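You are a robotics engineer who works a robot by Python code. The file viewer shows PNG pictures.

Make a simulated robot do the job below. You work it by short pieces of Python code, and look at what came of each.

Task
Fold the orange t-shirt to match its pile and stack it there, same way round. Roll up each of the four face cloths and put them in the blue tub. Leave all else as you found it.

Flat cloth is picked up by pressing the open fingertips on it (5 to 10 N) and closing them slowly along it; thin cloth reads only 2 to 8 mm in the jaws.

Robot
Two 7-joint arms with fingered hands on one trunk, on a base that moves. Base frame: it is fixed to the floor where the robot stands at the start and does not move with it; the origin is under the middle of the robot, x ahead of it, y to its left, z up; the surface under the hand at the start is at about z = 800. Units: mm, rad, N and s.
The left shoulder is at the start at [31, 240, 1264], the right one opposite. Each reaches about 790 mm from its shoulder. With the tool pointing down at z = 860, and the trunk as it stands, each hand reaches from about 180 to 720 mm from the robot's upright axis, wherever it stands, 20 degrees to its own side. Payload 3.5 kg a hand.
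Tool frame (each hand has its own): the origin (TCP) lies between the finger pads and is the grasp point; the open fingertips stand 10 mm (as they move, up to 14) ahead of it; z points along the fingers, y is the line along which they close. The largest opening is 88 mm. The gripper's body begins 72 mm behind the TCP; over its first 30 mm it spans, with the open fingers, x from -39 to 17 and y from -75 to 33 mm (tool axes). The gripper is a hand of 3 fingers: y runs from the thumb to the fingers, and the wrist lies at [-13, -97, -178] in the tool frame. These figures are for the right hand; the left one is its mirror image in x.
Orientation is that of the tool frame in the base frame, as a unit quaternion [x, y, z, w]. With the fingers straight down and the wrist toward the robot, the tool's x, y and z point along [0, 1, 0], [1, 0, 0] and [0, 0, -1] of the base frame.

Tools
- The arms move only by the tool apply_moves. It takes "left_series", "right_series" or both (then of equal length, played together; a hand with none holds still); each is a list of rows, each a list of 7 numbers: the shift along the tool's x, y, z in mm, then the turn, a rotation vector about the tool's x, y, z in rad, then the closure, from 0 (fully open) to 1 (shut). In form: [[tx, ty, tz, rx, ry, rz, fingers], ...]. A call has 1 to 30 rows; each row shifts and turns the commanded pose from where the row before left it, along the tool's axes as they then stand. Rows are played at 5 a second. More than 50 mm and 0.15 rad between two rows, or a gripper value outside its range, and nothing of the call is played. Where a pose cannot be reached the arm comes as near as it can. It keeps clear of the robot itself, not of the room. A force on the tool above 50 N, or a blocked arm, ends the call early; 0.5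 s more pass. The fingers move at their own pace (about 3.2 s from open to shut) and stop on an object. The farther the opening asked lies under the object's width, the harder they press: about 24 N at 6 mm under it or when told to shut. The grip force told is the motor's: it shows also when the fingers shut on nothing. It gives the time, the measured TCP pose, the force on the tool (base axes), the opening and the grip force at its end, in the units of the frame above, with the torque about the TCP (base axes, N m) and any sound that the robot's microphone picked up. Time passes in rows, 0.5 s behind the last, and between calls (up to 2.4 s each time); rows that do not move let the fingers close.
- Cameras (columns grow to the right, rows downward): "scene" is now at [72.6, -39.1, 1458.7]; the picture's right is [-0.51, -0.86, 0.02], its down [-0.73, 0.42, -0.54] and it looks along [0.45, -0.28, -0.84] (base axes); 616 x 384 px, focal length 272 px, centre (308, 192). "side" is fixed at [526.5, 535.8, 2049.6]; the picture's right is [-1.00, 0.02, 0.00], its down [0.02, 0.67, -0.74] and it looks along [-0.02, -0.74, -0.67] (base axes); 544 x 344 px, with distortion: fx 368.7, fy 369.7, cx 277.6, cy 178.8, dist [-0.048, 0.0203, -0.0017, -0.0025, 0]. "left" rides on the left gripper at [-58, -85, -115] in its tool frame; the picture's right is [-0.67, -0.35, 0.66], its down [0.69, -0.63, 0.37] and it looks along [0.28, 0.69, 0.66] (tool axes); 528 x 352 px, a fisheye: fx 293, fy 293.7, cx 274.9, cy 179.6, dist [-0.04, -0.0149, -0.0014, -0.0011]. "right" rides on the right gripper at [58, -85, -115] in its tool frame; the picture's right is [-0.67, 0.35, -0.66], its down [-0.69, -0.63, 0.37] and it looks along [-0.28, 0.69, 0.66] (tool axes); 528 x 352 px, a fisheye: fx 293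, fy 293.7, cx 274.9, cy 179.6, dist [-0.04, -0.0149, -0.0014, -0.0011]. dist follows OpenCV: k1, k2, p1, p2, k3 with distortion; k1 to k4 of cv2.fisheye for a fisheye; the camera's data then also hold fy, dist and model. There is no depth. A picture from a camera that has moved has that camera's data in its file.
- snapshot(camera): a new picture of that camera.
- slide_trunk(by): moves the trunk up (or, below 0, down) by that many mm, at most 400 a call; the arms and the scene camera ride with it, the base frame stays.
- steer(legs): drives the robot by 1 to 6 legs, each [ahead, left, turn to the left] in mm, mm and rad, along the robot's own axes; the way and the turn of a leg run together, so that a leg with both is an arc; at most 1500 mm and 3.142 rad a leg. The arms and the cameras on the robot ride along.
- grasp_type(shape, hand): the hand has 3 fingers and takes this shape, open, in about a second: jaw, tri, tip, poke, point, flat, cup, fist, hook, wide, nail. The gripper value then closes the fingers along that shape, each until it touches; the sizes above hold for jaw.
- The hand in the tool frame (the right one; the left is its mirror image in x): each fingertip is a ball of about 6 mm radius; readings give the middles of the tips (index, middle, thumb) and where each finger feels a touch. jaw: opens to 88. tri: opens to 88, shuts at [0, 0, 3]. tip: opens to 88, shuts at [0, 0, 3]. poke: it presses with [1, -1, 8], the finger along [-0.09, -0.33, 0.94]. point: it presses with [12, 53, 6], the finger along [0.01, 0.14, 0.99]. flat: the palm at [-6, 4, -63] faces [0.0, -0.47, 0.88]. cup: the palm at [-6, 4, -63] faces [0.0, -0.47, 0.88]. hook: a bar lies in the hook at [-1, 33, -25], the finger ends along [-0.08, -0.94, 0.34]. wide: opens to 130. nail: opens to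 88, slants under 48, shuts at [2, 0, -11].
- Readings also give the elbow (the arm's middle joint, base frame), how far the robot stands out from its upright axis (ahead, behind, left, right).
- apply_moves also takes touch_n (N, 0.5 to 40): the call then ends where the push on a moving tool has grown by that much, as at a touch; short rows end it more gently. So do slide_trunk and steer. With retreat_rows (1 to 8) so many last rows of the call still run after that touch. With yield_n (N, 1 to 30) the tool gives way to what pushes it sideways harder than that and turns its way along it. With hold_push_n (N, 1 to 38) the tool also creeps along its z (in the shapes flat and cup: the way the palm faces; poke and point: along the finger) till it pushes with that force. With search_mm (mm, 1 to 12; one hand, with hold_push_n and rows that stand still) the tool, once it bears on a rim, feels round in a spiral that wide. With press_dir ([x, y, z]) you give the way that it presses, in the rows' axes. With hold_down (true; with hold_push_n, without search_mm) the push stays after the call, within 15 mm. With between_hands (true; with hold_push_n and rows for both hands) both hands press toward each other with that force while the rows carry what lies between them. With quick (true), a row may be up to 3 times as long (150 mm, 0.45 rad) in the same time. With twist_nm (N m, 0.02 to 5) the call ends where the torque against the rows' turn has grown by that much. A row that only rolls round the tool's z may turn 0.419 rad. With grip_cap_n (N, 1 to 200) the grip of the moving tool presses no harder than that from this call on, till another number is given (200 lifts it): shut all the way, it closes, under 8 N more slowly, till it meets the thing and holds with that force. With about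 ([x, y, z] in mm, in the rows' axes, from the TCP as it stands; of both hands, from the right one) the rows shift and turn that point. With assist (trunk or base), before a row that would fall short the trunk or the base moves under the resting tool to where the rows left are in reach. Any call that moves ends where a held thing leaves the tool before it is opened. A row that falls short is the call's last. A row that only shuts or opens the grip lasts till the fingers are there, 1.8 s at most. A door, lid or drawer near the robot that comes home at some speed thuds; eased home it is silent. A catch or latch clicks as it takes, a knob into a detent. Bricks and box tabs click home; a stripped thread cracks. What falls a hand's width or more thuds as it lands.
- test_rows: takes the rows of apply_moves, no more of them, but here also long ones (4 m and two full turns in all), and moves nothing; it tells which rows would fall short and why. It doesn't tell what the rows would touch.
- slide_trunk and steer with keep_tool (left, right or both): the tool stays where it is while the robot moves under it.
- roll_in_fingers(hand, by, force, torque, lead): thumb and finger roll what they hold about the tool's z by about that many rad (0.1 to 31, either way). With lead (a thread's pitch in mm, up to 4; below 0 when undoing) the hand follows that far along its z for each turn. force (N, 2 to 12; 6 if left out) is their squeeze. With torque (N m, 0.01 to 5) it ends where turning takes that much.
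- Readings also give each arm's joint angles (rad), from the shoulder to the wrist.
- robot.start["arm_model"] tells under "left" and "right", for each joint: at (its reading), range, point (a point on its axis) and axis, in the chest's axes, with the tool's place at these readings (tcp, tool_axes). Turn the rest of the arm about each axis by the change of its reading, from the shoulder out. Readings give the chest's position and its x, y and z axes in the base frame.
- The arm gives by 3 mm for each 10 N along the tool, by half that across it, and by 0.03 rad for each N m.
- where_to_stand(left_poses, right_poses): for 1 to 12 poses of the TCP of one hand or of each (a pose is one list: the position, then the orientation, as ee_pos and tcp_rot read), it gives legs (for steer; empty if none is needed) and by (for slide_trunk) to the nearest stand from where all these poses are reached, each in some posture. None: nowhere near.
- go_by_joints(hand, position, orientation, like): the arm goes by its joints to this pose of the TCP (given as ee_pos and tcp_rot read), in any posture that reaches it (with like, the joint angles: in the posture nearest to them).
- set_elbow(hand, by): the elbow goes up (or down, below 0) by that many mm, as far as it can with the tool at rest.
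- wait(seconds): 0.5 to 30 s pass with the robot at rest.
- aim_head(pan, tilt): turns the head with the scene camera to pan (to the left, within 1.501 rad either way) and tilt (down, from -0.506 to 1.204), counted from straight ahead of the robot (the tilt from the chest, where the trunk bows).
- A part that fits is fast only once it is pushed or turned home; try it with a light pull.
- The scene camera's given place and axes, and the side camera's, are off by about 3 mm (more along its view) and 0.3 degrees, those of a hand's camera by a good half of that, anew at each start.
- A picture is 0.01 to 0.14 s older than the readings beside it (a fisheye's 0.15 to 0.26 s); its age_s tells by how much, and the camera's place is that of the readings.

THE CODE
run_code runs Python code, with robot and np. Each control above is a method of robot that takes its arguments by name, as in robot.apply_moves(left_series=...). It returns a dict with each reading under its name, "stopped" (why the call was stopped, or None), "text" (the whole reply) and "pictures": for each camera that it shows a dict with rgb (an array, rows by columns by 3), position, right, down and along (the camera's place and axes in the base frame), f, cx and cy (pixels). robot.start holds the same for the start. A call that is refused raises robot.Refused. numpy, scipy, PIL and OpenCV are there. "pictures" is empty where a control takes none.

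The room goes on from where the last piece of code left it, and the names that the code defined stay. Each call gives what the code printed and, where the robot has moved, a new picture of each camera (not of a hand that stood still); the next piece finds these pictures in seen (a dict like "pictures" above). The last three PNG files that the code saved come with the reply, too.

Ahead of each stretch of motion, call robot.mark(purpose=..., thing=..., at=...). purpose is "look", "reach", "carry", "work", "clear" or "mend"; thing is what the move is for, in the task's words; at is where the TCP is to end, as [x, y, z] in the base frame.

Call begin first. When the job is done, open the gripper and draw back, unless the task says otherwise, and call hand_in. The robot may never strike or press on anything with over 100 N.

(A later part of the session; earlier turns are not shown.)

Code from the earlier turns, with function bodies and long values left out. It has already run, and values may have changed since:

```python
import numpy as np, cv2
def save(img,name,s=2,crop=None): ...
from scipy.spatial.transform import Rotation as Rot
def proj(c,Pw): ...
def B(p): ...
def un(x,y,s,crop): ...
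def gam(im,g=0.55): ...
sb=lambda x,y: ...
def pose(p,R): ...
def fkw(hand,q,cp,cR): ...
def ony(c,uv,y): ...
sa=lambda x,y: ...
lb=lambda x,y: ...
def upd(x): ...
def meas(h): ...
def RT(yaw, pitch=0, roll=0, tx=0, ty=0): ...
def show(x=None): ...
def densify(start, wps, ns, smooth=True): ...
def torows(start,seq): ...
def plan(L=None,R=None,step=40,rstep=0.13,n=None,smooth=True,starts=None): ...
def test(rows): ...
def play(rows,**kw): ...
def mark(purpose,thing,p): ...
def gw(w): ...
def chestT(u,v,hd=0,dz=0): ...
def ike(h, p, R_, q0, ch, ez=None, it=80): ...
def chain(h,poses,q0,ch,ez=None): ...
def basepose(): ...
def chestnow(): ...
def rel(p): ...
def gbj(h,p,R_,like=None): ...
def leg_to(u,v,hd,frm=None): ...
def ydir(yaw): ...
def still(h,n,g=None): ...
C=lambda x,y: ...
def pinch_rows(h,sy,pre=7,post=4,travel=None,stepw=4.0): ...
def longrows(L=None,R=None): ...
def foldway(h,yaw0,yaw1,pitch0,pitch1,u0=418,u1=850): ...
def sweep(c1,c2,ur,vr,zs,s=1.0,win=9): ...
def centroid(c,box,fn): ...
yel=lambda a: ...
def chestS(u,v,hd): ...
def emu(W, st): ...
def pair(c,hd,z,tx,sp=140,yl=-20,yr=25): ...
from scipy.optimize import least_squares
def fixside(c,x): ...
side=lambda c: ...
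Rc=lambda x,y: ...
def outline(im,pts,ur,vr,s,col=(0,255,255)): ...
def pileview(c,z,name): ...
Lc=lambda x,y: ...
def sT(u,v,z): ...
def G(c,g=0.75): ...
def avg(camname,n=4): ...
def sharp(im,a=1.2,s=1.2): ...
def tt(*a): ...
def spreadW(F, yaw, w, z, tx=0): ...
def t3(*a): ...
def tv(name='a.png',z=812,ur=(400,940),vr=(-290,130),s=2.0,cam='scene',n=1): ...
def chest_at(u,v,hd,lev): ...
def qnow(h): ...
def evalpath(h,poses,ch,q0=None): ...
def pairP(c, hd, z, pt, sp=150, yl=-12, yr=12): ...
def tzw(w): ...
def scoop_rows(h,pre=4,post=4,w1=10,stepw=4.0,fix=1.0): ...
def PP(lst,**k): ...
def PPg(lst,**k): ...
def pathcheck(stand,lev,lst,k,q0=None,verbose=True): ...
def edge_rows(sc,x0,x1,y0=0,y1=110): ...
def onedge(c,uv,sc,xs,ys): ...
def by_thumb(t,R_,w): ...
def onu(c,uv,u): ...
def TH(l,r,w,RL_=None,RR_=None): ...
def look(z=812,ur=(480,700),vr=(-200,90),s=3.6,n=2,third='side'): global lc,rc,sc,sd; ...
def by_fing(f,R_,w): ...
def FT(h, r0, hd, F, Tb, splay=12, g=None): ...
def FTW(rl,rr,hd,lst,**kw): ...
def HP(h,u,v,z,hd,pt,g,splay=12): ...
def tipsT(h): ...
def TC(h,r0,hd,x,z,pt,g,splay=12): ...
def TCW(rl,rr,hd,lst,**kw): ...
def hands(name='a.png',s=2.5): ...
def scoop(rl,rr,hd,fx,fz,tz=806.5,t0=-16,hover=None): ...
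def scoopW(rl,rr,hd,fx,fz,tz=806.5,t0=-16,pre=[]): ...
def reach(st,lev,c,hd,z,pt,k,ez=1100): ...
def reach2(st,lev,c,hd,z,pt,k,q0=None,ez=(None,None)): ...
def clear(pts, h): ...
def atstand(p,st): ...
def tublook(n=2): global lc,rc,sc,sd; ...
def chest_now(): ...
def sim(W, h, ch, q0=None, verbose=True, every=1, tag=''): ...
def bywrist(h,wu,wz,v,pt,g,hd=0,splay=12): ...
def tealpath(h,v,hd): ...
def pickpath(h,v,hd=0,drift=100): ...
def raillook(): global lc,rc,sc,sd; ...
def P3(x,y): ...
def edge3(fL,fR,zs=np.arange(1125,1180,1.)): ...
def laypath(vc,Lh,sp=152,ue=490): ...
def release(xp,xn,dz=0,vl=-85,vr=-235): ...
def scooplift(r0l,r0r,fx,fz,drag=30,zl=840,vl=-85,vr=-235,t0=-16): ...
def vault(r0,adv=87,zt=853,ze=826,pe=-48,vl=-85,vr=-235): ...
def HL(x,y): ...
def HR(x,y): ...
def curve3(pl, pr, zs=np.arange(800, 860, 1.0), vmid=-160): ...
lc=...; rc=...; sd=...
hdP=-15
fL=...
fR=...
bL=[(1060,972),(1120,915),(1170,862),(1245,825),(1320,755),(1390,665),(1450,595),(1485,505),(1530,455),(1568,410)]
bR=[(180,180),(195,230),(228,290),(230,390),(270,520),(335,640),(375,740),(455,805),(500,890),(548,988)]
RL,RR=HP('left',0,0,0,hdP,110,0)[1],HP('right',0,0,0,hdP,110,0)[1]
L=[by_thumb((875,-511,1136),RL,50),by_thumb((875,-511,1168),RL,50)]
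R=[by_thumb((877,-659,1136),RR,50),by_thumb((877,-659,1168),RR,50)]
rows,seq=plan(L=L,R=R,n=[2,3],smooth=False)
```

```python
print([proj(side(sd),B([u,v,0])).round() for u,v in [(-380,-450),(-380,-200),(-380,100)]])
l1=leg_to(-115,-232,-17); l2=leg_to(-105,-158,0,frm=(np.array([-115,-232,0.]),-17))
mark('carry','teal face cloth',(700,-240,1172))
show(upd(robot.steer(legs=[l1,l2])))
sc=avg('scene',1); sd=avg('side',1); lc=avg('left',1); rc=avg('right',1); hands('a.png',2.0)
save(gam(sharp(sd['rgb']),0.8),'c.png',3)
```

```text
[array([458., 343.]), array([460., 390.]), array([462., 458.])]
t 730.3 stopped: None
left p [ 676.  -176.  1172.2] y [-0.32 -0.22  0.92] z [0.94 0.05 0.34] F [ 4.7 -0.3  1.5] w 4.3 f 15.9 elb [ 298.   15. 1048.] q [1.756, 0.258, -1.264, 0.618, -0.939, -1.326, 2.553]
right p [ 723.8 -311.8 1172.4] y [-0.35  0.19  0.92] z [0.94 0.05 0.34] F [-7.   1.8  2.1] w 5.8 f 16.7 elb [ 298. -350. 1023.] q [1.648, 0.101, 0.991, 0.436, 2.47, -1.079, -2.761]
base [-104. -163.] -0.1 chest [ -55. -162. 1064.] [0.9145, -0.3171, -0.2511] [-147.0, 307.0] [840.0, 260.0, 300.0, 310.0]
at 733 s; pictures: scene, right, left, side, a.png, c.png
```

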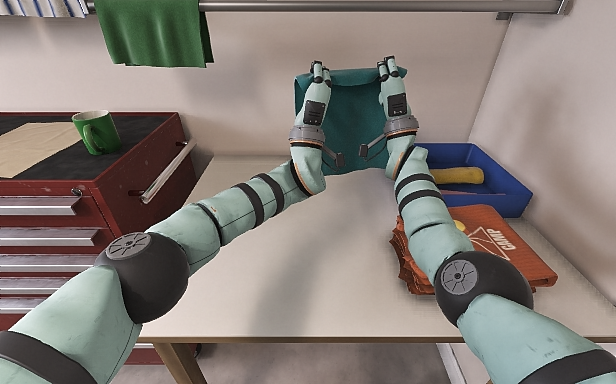

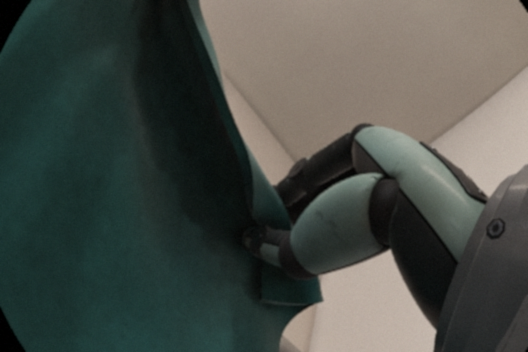

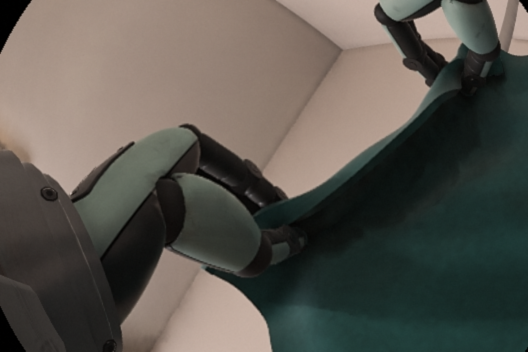

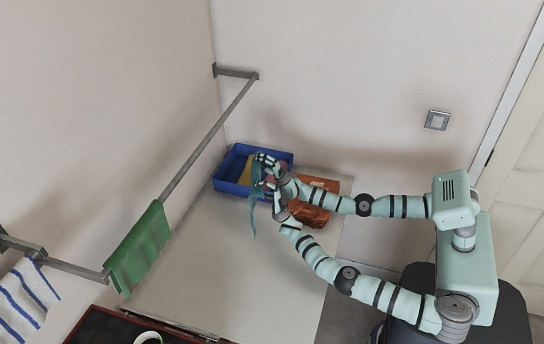

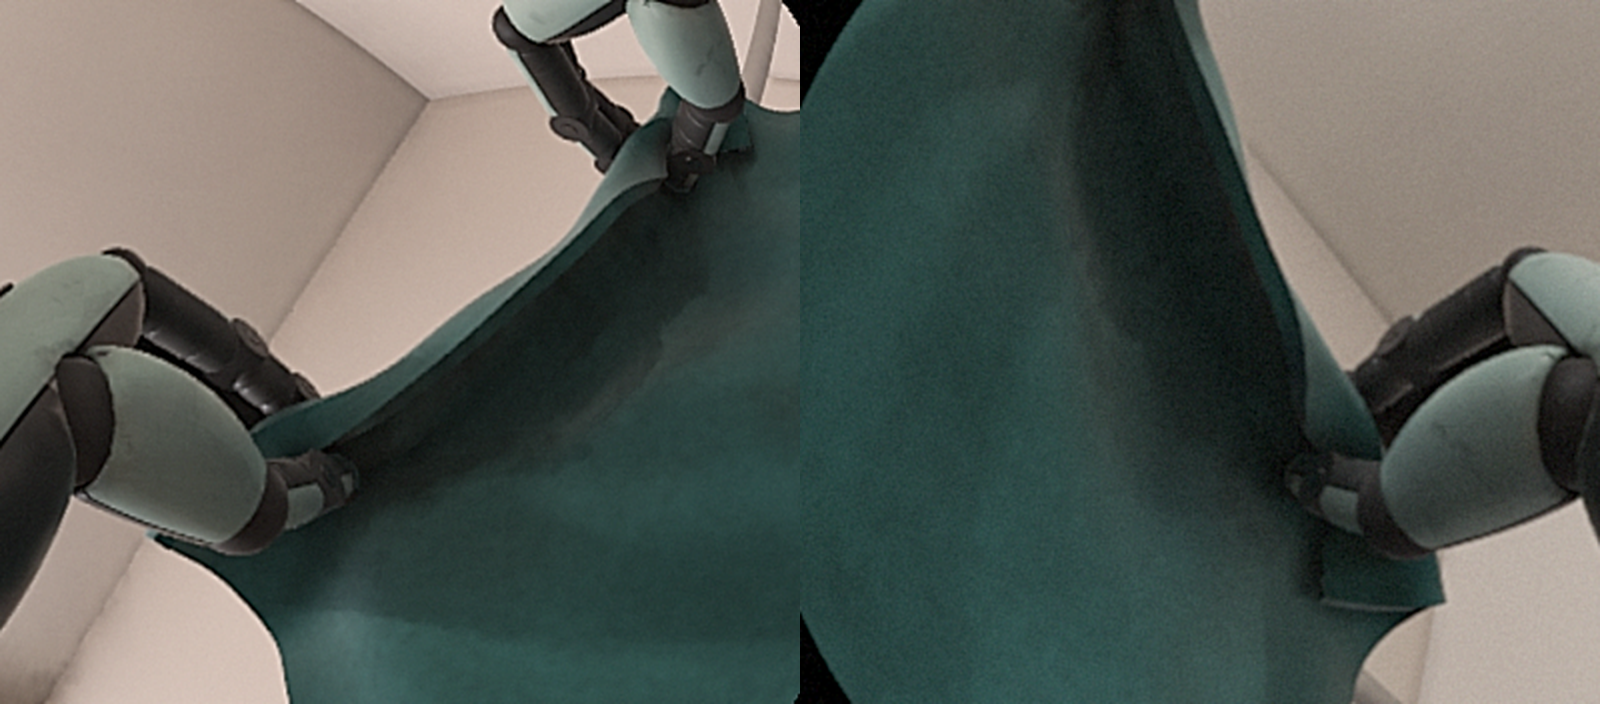

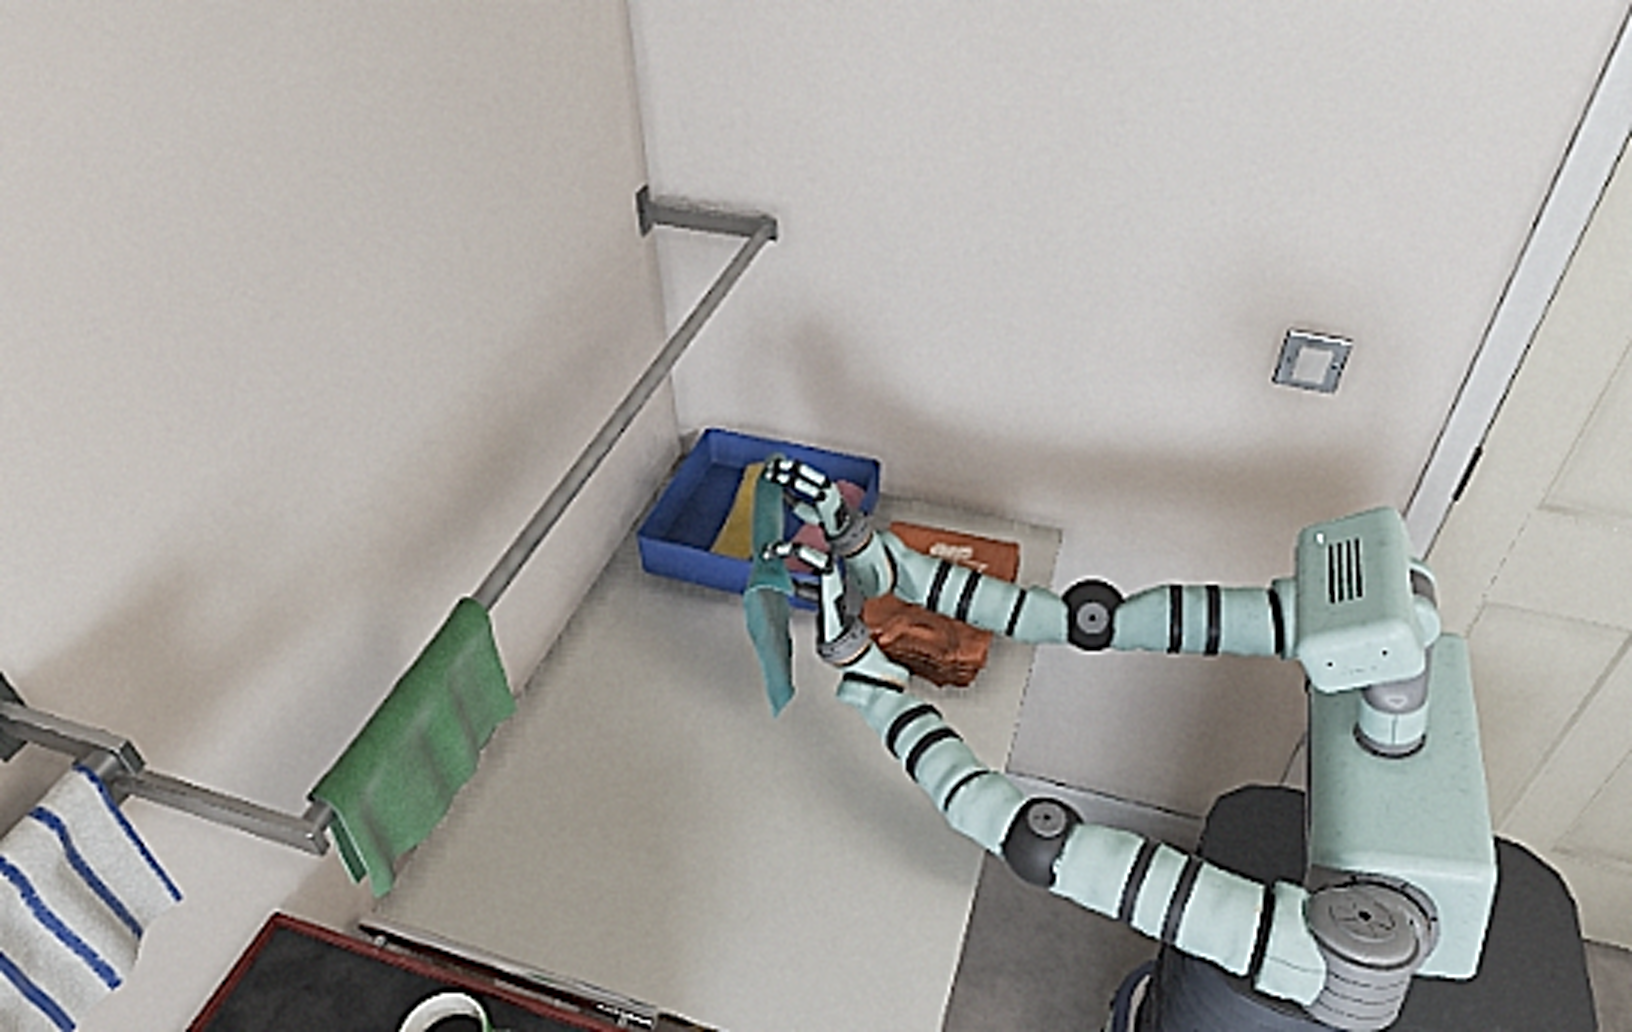

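```python
def pairW(u,v,z,pt,hd,hh,sp):
    d=ydir(hd+90)*sp/2; c=np.array([u,v,0.])
    a=c+d; b=c-d
    return HP('left',a[0],a[1],z,hh,pt,1.0),HP('right',b[0],b[1],z,hh,pt,1.0)
K=[(712,-232,1160,88,14,6,146),(690,-210,1150,60,8,6,148),(620,-180,1150,38,3,2,149),(535,-163,1150,26,0,0,150)]
L=[];R=[]
for k in K:
    a,b=pairW(*k); L.append(a);R.append(b)
rows,seq=plan(L=L,R=R,step=25,rstep=0.11); test(rows)
for h in ('left','right'): sim(seq[h],h,chest_now(),every=2)
```

```text
17 rows; ["right hand would fall short: row 17 (row 17: the arm would meet the robot's body; short by 22.0 mm and 0.052 rad; another posture of the arm reaches the last pose; with assist the robot looks for a place from which the rows are in reach)"]
 l 1 [ 689. -169. 1166.] e0 m0.70 [ 1.8  0.3 -1.2  0.8 -0.8 -1.2  2.3] elb [ 306.   36. 1052.] wr [ 526. -149. 1047.] pile 252 rim 389 wall 621
 l 3 [ 694. -161. 1160.] e0 m0.79 [ 1.8  0.4 -1.2  0.9 -0.5 -1.1  2. ] elb [ 309.   56. 1060.] wr [ 511. -148. 1074.] pile 270 rim 410 wall 622
 l 5 [ 692. -152. 1155.] e0 m0.86 [ 1.8  0.5 -1.1  1.1 -0.2 -1.1  1.8] elb [ 309.   76. 1070.] wr [ 495. -140. 1106.] pile 297 rim 438 wall 630
 l 7 [ 684. -142. 1151.] e0 m0.92 [ 1.8  0.5 -1.1  1.2  0.1 -1.1  1.6] elb [ 309.   91. 1083.] wr [ 482. -131. 1140.] pile 329 rim 469 wall 639
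 l 9 [ 670. -130. 1150.] e0 m0.98 [ 1.8  0.6 -1.   1.2  0.4 -1.2  1.4] elb [ 307.  107. 1095.] wr [ 470. -114. 1178.] pile 368 rim 508 wall 656
 l 11 [ 635. -112. 1150.] e0 m1.04 [ 1.8  0.6 -0.8  1.4  0.8 -1.4  1.2] elb [ 304.  129. 1095.] wr [ 444.  -90. 1216.] pile 413 rim 558 wall 680
 l 13 [ 598. -100. 1150.] e0 m1.02 [ 1.7  0.7 -0.7  1.5  1.  -1.6  1.2] elb [ 301.  142. 1093.] wr [ 419.  -72. 1243.] pile 445 rim 597 wall 698
 l 15 [ 557.  -91. 1150.] e0 m0.90 [ 1.7  0.7 -0.7  1.6  1.2 -1.8  1.3] elb [ 297.  157. 1097.] wr [ 390.  -60. 1261.] pile 468 rim 630 wall 710
 l 16 [ 535.  -88. 1150.] e0 m0.84 [ 1.7  0.7 -0.6  1.7  1.3 -1.9  1.4] elb [ 296.  161. 1098.] wr [ 374.  -55. 1270.] pile 479 rim 646 wall 715
 r 1 [ 729. -308. 1166.] e0 m0.42 [ 1.5  0.   0.8  0.8  2.2 -0.7 -2.5] elb [ 291. -331.  987.] wr [ 571. -354. 1047.] pile 119 rim 234 wall 376
 r 3 [ 730. -303. 1160.] e0 m0.49 [ 1.4  0.1  0.5  0.9  1.9 -0.3 -2.1] elb [ 287. -350.  965.] wr [ 553. -354. 1074.] pile 117 rim 263 wall 376
 r 5 [ 724. -296. 1155.] e0 m0.37 [ 1.5 -0.   0.7  1.1  0.8 -0.5 -1.1] elb [ 282. -317.  971.] wr [ 534. -349. 1106.] pile 137 rim 299 wall 376
 r 7 [ 709. -288. 1151.] e0 m0.27 [ 1.6 -0.1  0.8  1.2  0.4 -0.8 -0.8] elb [ 277. -286.  987.] wr [ 514. -341. 1140.] pile 165 rim 340 wall 376
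 r 9 [ 687. -277. 1150.] e0 m0.20 [ 1.7 -0.2  0.9  1.3  0.2 -1.  -0.5] elb [ 271. -259. 1008.] wr [ 492. -327. 1178.] pile 199 rim 385 wall 377
 r 11 [ 646. -261. 1150.] e0 m0.10 [ 1.7 -0.3  0.9  1.4  0.  -1.3 -0.3] elb [ 257. -230. 1024.] wr [ 458. -303. 1215.] pile 235 rim 440 wall 377
 r 13 [ 603. -249. 1150.] e0 m0.03 [ 1.8 -0.4  0.9  1.5 -0.1 -1.6 -0.1] elb [ 244. -208. 1035.] wr [ 426. -287. 1243.] pile 265 rim 483 wall 378
 r 15 [ 558. -241. 1150.] e0 m0.03 [ 1.8 -0.4  0.7  1.6  0.  -1.9  0.1] elb [ 242. -208. 1025.] wr [ 392. -275. 1261.] pile 264 rim 510 wall 377
 r 16 [ 535. -238. 1150.] e0 m0.03 [ 1.7 -0.4  0.7  1.7  0.1 -2.1  0.2] elb [ 241. -208. 1023.] wr [ 374. -271. 1269.] pile 265 rim 521 wall 377
at 736 s; pictures: scene, side
```

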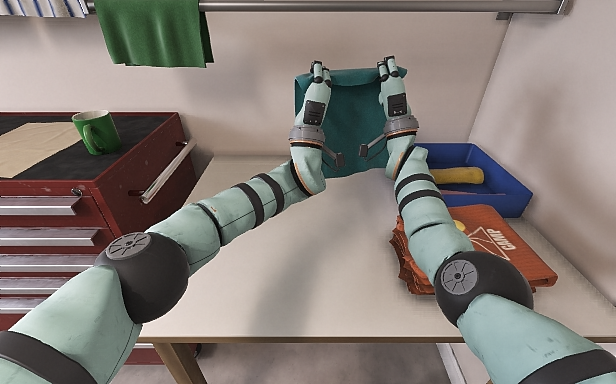

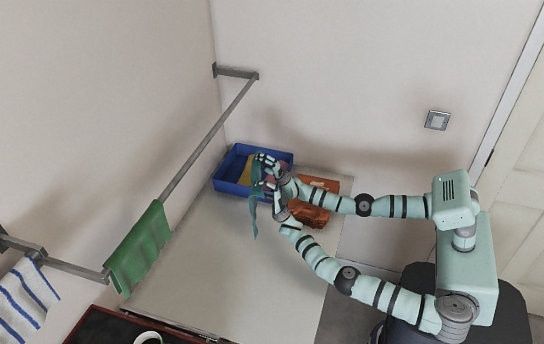

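```python
ch=chest_now()
o=sim(seq['right'][:9],'right',ch,verbose=False); q,e,pts=o[-1]; print(q.round(2),pts[3].round(0))
p,R_,g=seq['right'][8]
for ez in (990,960,930,900):
    q,e,pts=ike('right',p,R_,q,ch,ez,it=60)
for i in range(30): q,e,pts=ike('right',p,R_,q,ch,700,it=60)
print('bottom',q.round(2),pts[3].round(0),e)
sim(seq['right'][9:],'right',ch,q0=q);
```

```text
[ 1.62 -0.16  0.84  1.25  0.32 -0.89 -0.63] [ 275. -274.  998.]
bottom [ 1.44  0.15  0.25  1.24  0.39 -0.83 -0.09] [ 290. -361.  969.] 0.1437307606886717
 r 0 [ 687. -277. 1150.] e0 m0.51 [ 1.5  0.1  0.3  1.3  0.4 -1.   0. ] elb [ 290. -348.  975.] wr [ 492. -327. 1178.] pile 152 rim 378 wall 376
 r 1 [ 668. -269. 1150.] e0 m0.46 [ 1.5  0.1  0.3  1.4  0.3 -1.2  0.1] elb [ 289. -332.  980.] wr [ 476. -315. 1197.] pile 160 rim 400 wall 376
 r 2 [ 646. -261. 1150.] e0 m0.41 [ 1.5  0.   0.3  1.4  0.3 -1.4  0.2] elb [ 286. -315.  986.] wr [ 458. -303. 1215.] pile 169 rim 421 wall 376
 r 3 [ 624. -254. 1150.] e0 m0.35 [ 1.6 -0.   0.4  1.5  0.3 -1.6  0.3] elb [ 283. -297.  995.] wr [ 443. -293. 1233.] pile 181 rim 440 wall 376
 r 4 [ 603. -249. 1150.] e0 m0.30 [ 1.6 -0.1  0.4  1.5  0.3 -1.8  0.3] elb [ 278. -282.  997.] wr [ 426. -287. 1243.] pile 191 rim 455 wall 376
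 r 5 [ 581. -245. 1150.] e0 m0.25 [ 1.6 -0.2  0.4  1.6  0.3 -1.9  0.3] elb [ 272. -266. 1000.] wr [ 409. -281. 1252.] pile 203 rim 470 wall 377
 r 6 [ 558. -241. 1150.] e0 m0.19 [ 1.6 -0.2  0.5  1.6  0.3 -2.   0.4] elb [ 265. -250. 1004.] wr [ 392. -275. 1261.] pile 218 rim 487 wall 377
 r 7 [ 535. -238. 1150.] e0 m0.13 [ 1.7 -0.3  0.5  1.7  0.3 -2.1  0.4] elb [ 256. -233. 1010.] wr [ 374. -271. 1269.] pile 236 rim 504 wall 377
at 736 s; pictures: none, as the robot has not moved
```

```python
r1={h:v[:10] for h,v in rows.items()}
mark('carry','teal face cloth',(780,-158,1150))
show(play(r1))
show(upd(robot.set_elbow(hand='right',by=-150)))
```

```text
t 739.4 stopped: None
left p [ 667.9 -129.4 1150.2] y [ 0.58 -0.16  0.8 ] z [ 0.81  0.07 -0.58] F [ 3.2 -4.8  0.2] w 3.8 f 15.8 elb [ 302.  108. 1092.] q [1.78, 0.583, -0.946, 1.267, 0.44, -1.213, 1.361]
right p [ 683.4 -275.8 1150. ] y [0.55 0.25 0.8 ] z [ 0.81  0.07 -0.58] F [-4.1  5.   0.6] w 5.5 f 16.1 elb [ 275. -292.  988.] q [1.559, -0.101, 0.611, 1.319, 0.255, -1.051, -0.272]
base [-104. -163.] -0.1 chest [ -56. -160. 1064.] [0.9144, -0.3176, -0.2509] [-147.0, 307.0] [810.0, 260.0, 340.0, 320.0]
  > left joints allow a turn about the tool's z of: [0.873, -1.222]
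  > right joints allow a turn about the tool's z of: [0.175, -1.396]
t 740.3 stopped: None
left p [ 668.5 -130.4 1150.4] y [ 0.58 -0.16  0.8 ] z [ 0.81  0.07 -0.58] F [ 1.4 -3.7 -0.6] w 3.8 f 15.7 elb [ 303.  107. 1093.] q [1.782, 0.581, -0.944, 1.265, 0.443, -1.218, 1.361]
right p [ 683.7 -276.5 1150.3] y [0.55 0.25 0.8 ] z [ 0.81  0.07 -0.58] F [-3.8  4.9  0.5] w 5.5 f 16.2 elb [ 278. -308.  982.] q [1.524, -0.044, 0.506, 1.318, 0.284, -1.054, -0.178]
base [-104. -163.] -0.1 chest [ -55. -161. 1064.] [0.9144, -0.3173, -0.2513] [-147.0, 307.0] [810.0, 260.0, 340.0, 320.0]
  > right hand out of reach, approached as far as the arm can: row 1
at 741 s; pictures: scene, right, left, side
```

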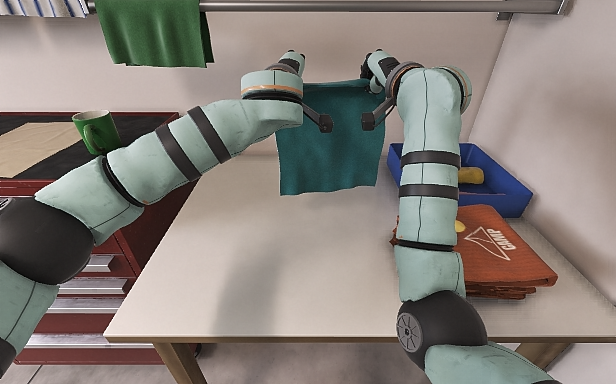

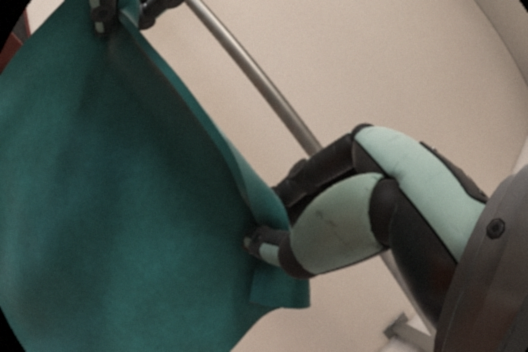

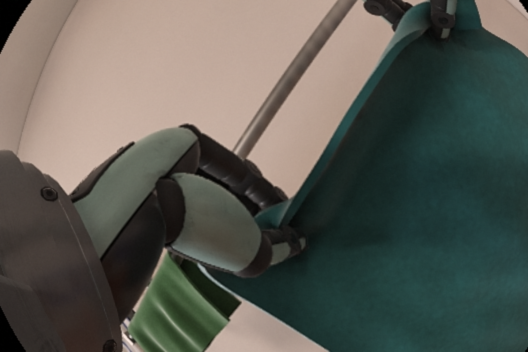

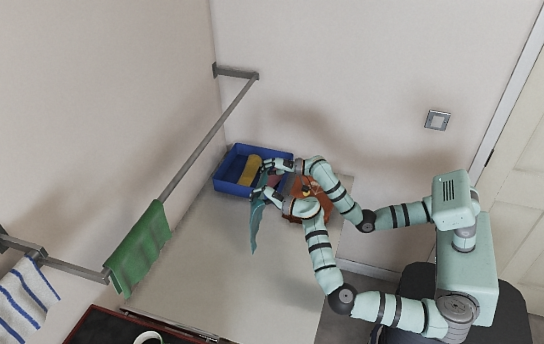

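```python
ch=chest_now(); q0=qnow('right'); p0,R0,pts,_=fkw('right',q0,*ch); pl=meas('left')[0]
def selfmove(h,q0,ch,q3):
    p0,R0,_,_=fkw(h,q0,*ch); q=q0.copy()
    for t in np.linspace(q0[2],q3,12)[1:]:
        def res(x):
            qq=np.r_[x[:2],t,x[2:]]; tp,tR,_,_=fkw(h,qq,*ch); return np.r_[tp-p0,200*Rot.from_matrix(R0@tR.T).as_rotvec()]
        x=least_squares(res,np.delete(q,2)).x; q=np.r_[x[:2],t,x[2:]]
    return q
for q3 in (0,-.2,-.4,-.7,-1.0):
    q1=selfmove('right',q0,ch,q3); P=[fkw('right',q0+(q1-q0)*t,*ch) for t in np.linspace(0,1,11)]
    dev=np.array([x[0]-p0 for x in P]); ds=[np.linalg.norm(x[0]-p0+meas('right')[0]-pl) for x in P]
    print(q3,q1.round(2),P[-1][2][3].round(0),'dev',dev[5].round(1),'span',round(min(ds),1),round(max(ds),1))
```

```text
0 [ 1.44  0.3   0.    1.31  0.44 -1.01  0.3 ] [ 296. -398.  981.] dev [-1.7 -1.6 17.6] span 146.8 149.6
-0.2 [ 1.45  0.45 -0.2   1.31  0.49 -0.98  0.49] [ 297. -434.  997.] dev [-4.5  1.3 33.9] span 144.9 150.3
-0.4 [ 1.49  0.58 -0.4   1.32  0.53 -0.93  0.67] [ 296. -463. 1019.] dev [-9.3  9.  53.6] span 139.6 150.1
-0.7 [ 1.6   0.75 -0.7   1.32  0.55 -0.86  0.93] [ 291. -494. 1060.] dev [-20.5  31.7  85.4] span 126.1 148.8
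-1.0 [ 1.73  0.87 -1.    1.33  0.55 -0.79  1.18] [ 284. -510. 1102.] dev [-36.8  66.6 115. ] span 108.4 148.9
at 741 s; pictures: none, as the robot has not moved
```

```python
q1=selfmove('right',q0,ch,-0.12); p,R_=meas('right')
show(gbj('right',p,R_,like=q1))
if qnow('right')[2]<0.05: show(upd(robot.set_elbow(hand='right',by=130)))
```

```text
t 745.2 stopped: None
left p [ 668.2 -129.9 1150.6] y [ 0.58 -0.16  0.8 ] z [ 0.81  0.07 -0.58] F [ 2.1 -2.7 -0.6] w 3.8 f 15.9 elb [ 302.  108. 1093.] q [1.778, 0.581, -0.944, 1.265, 0.442, -1.218, 1.361]
right p [ 681.3 -275.3 1151.6] y [0.55 0.25 0.8 ] z [ 0.81  0.08 -0.58] F [-4.3  4.4  1.2] w 5.5 f 15.8 elb [ 291. -420.  989.] q [1.438, 0.38, -0.11, 1.323, 0.459, -1.002, 0.41]
base [-104. -163.] -0.1 chest [ -55. -161. 1064.] [0.9147, -0.3174, -0.2502] [-147.0, 307.0] [810.0, 260.0, 340.0, 320.0]
t 747.0 stopped: None
left p [ 668.7 -129.5 1150.6] y [ 0.58 -0.16  0.8 ] z [ 0.81  0.07 -0.58] F [ 1.8 -3.5 -0.3] w 3.8 f 16.2 elb [ 303.  107. 1093.] q [1.78, 0.581, -0.946, 1.264, 0.44, -1.22, 1.367]
right p [ 681.7 -274.9 1151.7] y [0.54 0.25 0.8 ] z [ 0.81  0.08 -0.58] F [-3.9  3.5  2.1] w 5.5 f 16.5 elb [ 276. -515. 1119.] q [1.792, 0.897, -1.114, 1.339, 0.536, -0.768, 1.274]
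base [-104. -163.] -0.1 chest [ -56. -161. 1064.] [0.9146, -0.3174, -0.2505] [-147.0, 307.0] [810.0, 260.0, 340.0, 420.0]
at 747 s; pictures: scene, side
```

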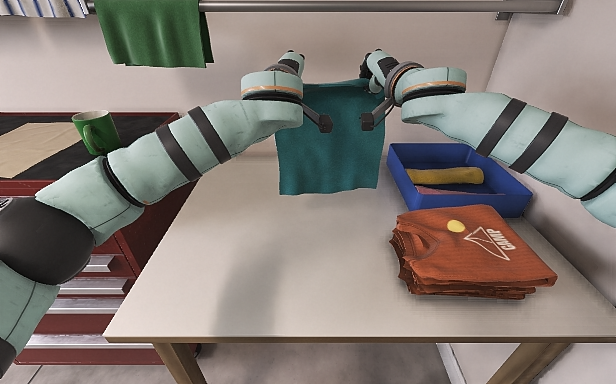

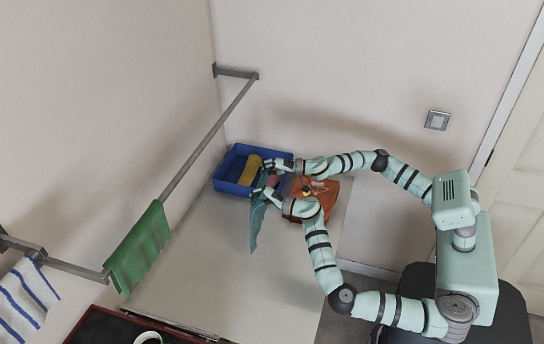

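```python
mark('carry','teal face cloth',(675,-202,1150))
show(upd(robot.slide_trunk(by=100,keep_tool='both')))
show(upd(robot.steer(legs=[leg_to(140,-160,0)],keep_tool='both')))
upd(robot.aim_head(pan=0.0,tilt=0.72))
sc=avg('scene',1); sd=avg('side',1); lc=avg('left',1); rc=avg('right',1); hands('a.png',2.0)
q=proj(side(sd),B([675,-200,1020])).round().astype(int); save(gam(sharp(sd['rgb']),0.7),'c.png',7,(q[0]-70,q[1]-75,q[0]+70,min(344,q[1]+75))); print(q)
save(gam(sharp(sc['rgb'],.6),0.7),'b.png',5,(220,50,440,250))
```

```text
t 750.2 stopped: None
left p [ 669.  -129.3 1149.6] y [ 0.58 -0.16  0.8 ] z [ 0.81  0.07 -0.58] F [ 2.3 -4.   1.3] w 3.8 f 16.5 elb [ 262.   90. 1159.] q [1.538, 0.445, -1.084, 1.054, 0.152, -0.998, 1.553]
right p [ 682.4 -274.9 1149.8] y [0.55 0.25 0.8 ] z [ 0.81  0.08 -0.58] F [-5.4  2.9  2.3] w 5.5 f 15.7 elb [ 248. -490. 1167.] q [1.484, 0.702, -1.114, 1.127, 0.122, -0.578, 1.456]
base [-104. -163.] -0.1 chest [ -96. -162. 1172.] [0.9381, -0.3256, -0.1182] [-247.0, 207.0] [810.0, 260.0, 320.0, 400.0]
t 755.8 stopped: None
left p [ 668.  -129.1 1150.2] y [ 0.58 -0.16  0.8 ] z [ 0.81  0.08 -0.58] F [ 3.  -2.7 -0.3] w 3.8 f 16.4 elb [ 472.  147. 1061.] q [1.168, 0.503, -0.857, 2.168, 0.398, -2.039, 1.621]
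right p [ 681.3 -275.1 1150.7] y [0.55 0.25 0.8 ] z [ 0.81  0.08 -0.58] F [-4.4  4.6  1.4] w 5.5 f 16.2 elb [ 418. -602. 1142.] q [1.182, 1.084, -0.92, 2.314, 0.412, -1.457, 1.684]
base [ 137. -160.] 0.4 chest [ 146. -158. 1171.] [0.9388, -0.3235, -0.1184] [-247.0, 207.0] [560.0, 260.0, 370.0, 510.0]
[259 211]
at 757 s; pictures: scene, side, a.png, c.png, b.png
```

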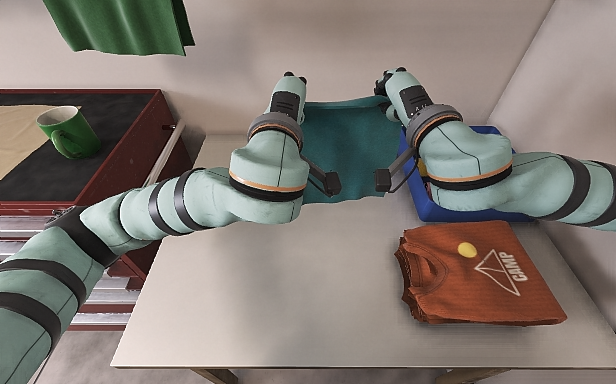

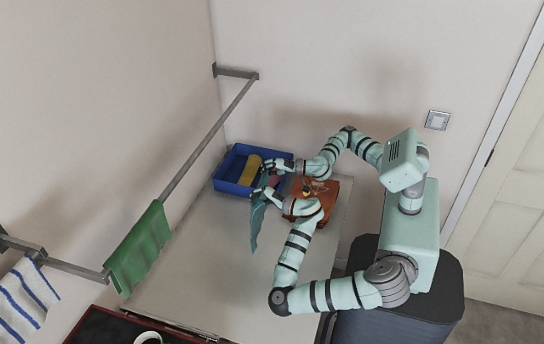

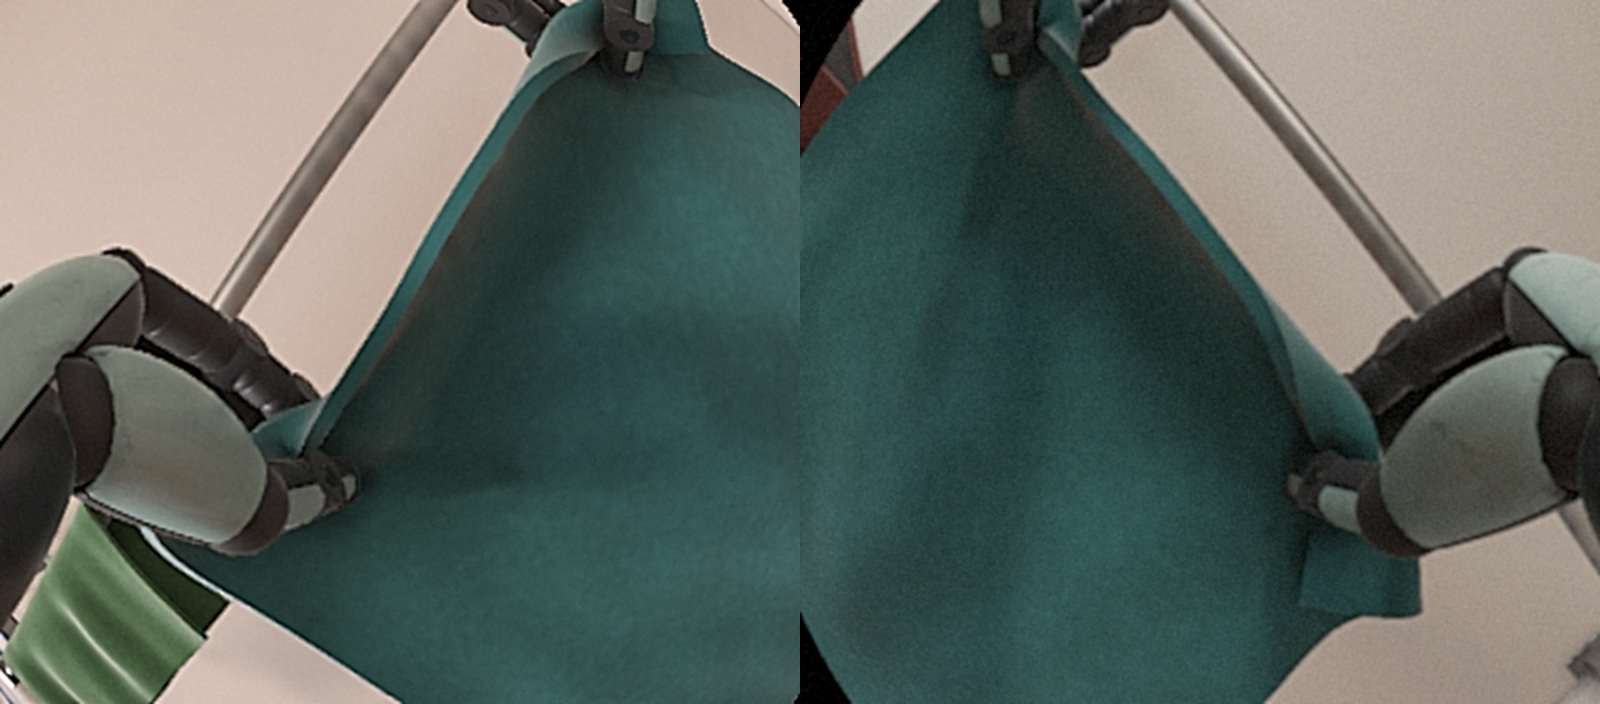

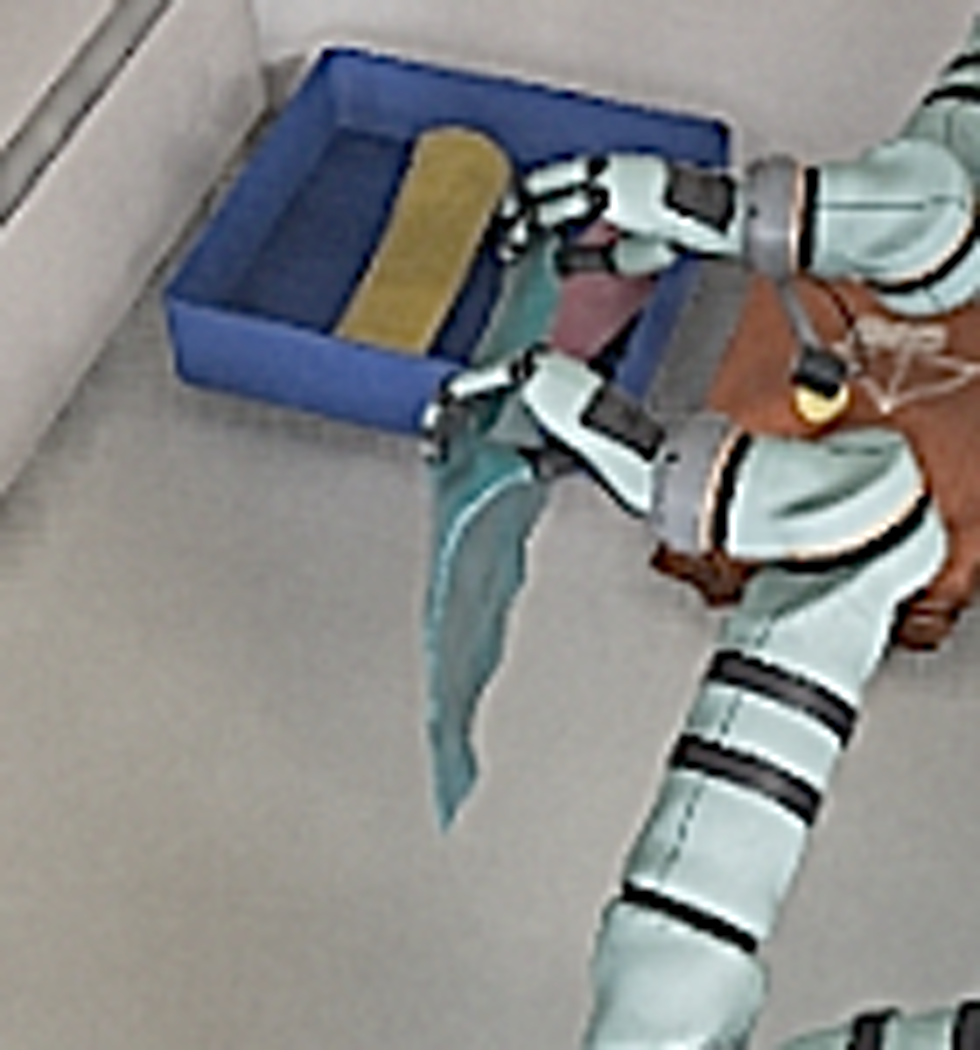

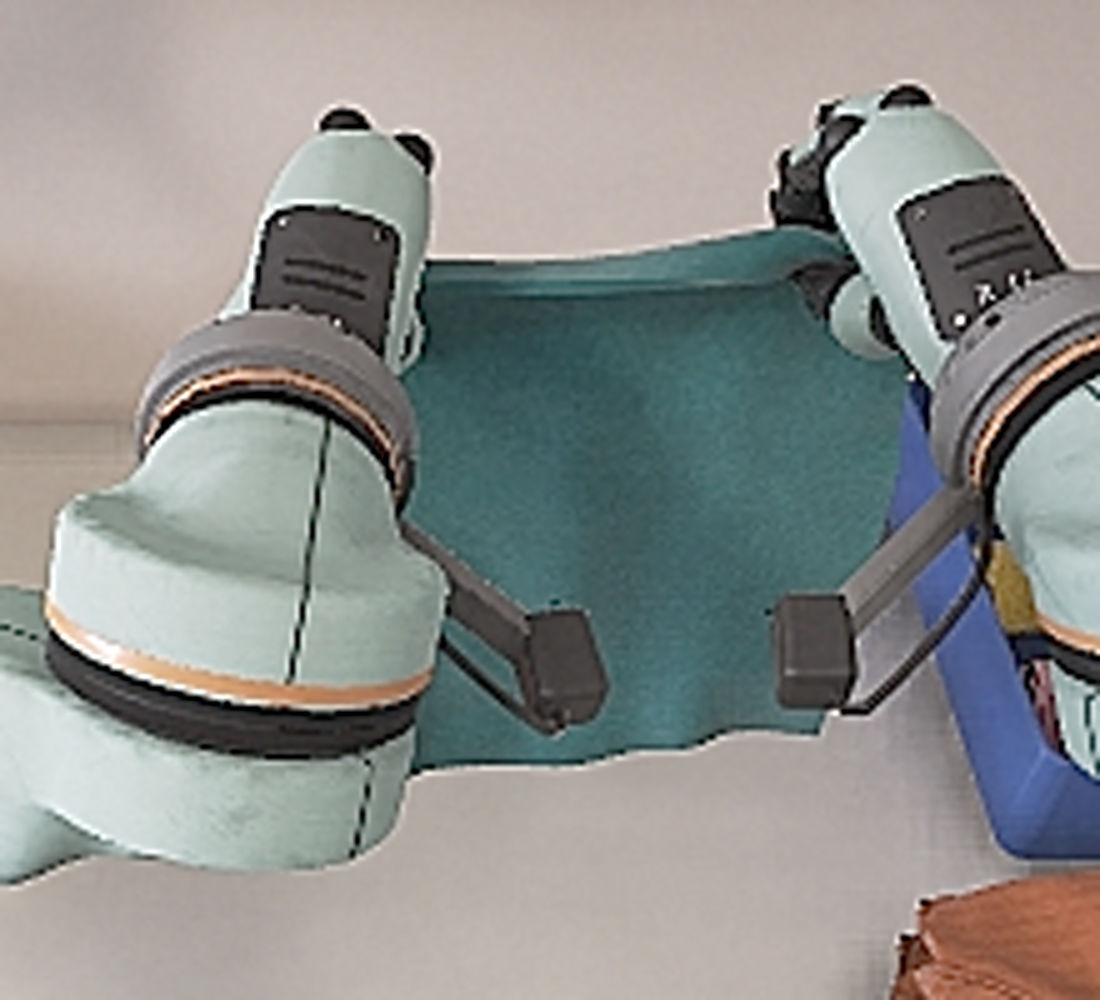

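```python
print(onu(sc,un(600,760,5,(220,50)),680), onu(sc,un(820,735,5,(220,50)),685))
Lh=1150-onu(sc,un(600,760,5,(220,50)),680)[2]; print(Lh)
vc=-160
def laypath(vc,Lh,sp=152,ue=490):
    dz=Lh-250; du=ue-505
    k=[(735,1140+dz,32),(778,1090+dz,20),(766,1056+dz,18),(720+du,1030+dz,14),(668+du,997+dz*.8,9),(610+du,950+dz*.5,3),(552+du,897+dz*.2,-4),(ue+4,862,-14),(ue-1,841,-32),(ue+6,828,-50),(ue+20,829,-62)]
    return PPg([((u,vc),0,z,pt,1.0) for u,z,pt in k],sp=sp)
L,R=laypath(vc,Lh,sp=145,ue=486); rows,seq=plan(L=L,R=R,step=[35,35,26,26,26,26,26,26,12,8,8]); 
if 230<Lh<290 and test(rows):
    mark('work','teal face cloth',(506,vc,829))
    show(play(rows))
    look(ur=(440,760),vr=(-300,-10)); hands('a.png',2.2)
```

```text
[ 680.         -230.27368455  893.67593765] [ 685.         -330.48917446  905.64530694]
256.3240623475167
32 rows; ['every row is in reach']
t 765.8 stopped: None
left p [507.7 -87.9 828.3] y [ 0.46 -0.21 -0.86] z [-0.88 -0.   -0.47] F [-1.2 -4.1 -0.6] w 3.8 f 15.6 elb [ 434.  166. 1005.] q [0.953, 0.511, -0.929, 1.466, 2.147, -2.149, 1.609]
right p [ 509.5 -232.8  827.6] y [ 0.46  0.21 -0.86] z [-0.88  0.   -0.47] F [-3.8  2.6  0.7] w 4.9 f 15.8 elb [ 459. -497. 1056.] q [1.131, 0.63, -1.222, 1.477, 2.204, -1.824, 1.44]
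base [ 137. -160.] 0.4 chest [ 146. -157. 1171.] [0.9388, -0.3236, -0.1181] [-247.0, 207.0] [540.0, 260.0, 400.0, 400.0]
  > left joints allow a turn about the tool's z of: [1.571, -1.222]
  > right joints allow a turn about the tool's z of: [1.222, -1.571]
at 766 s; pictures: scene, right, left, side, b.png, c.png, a.png
```

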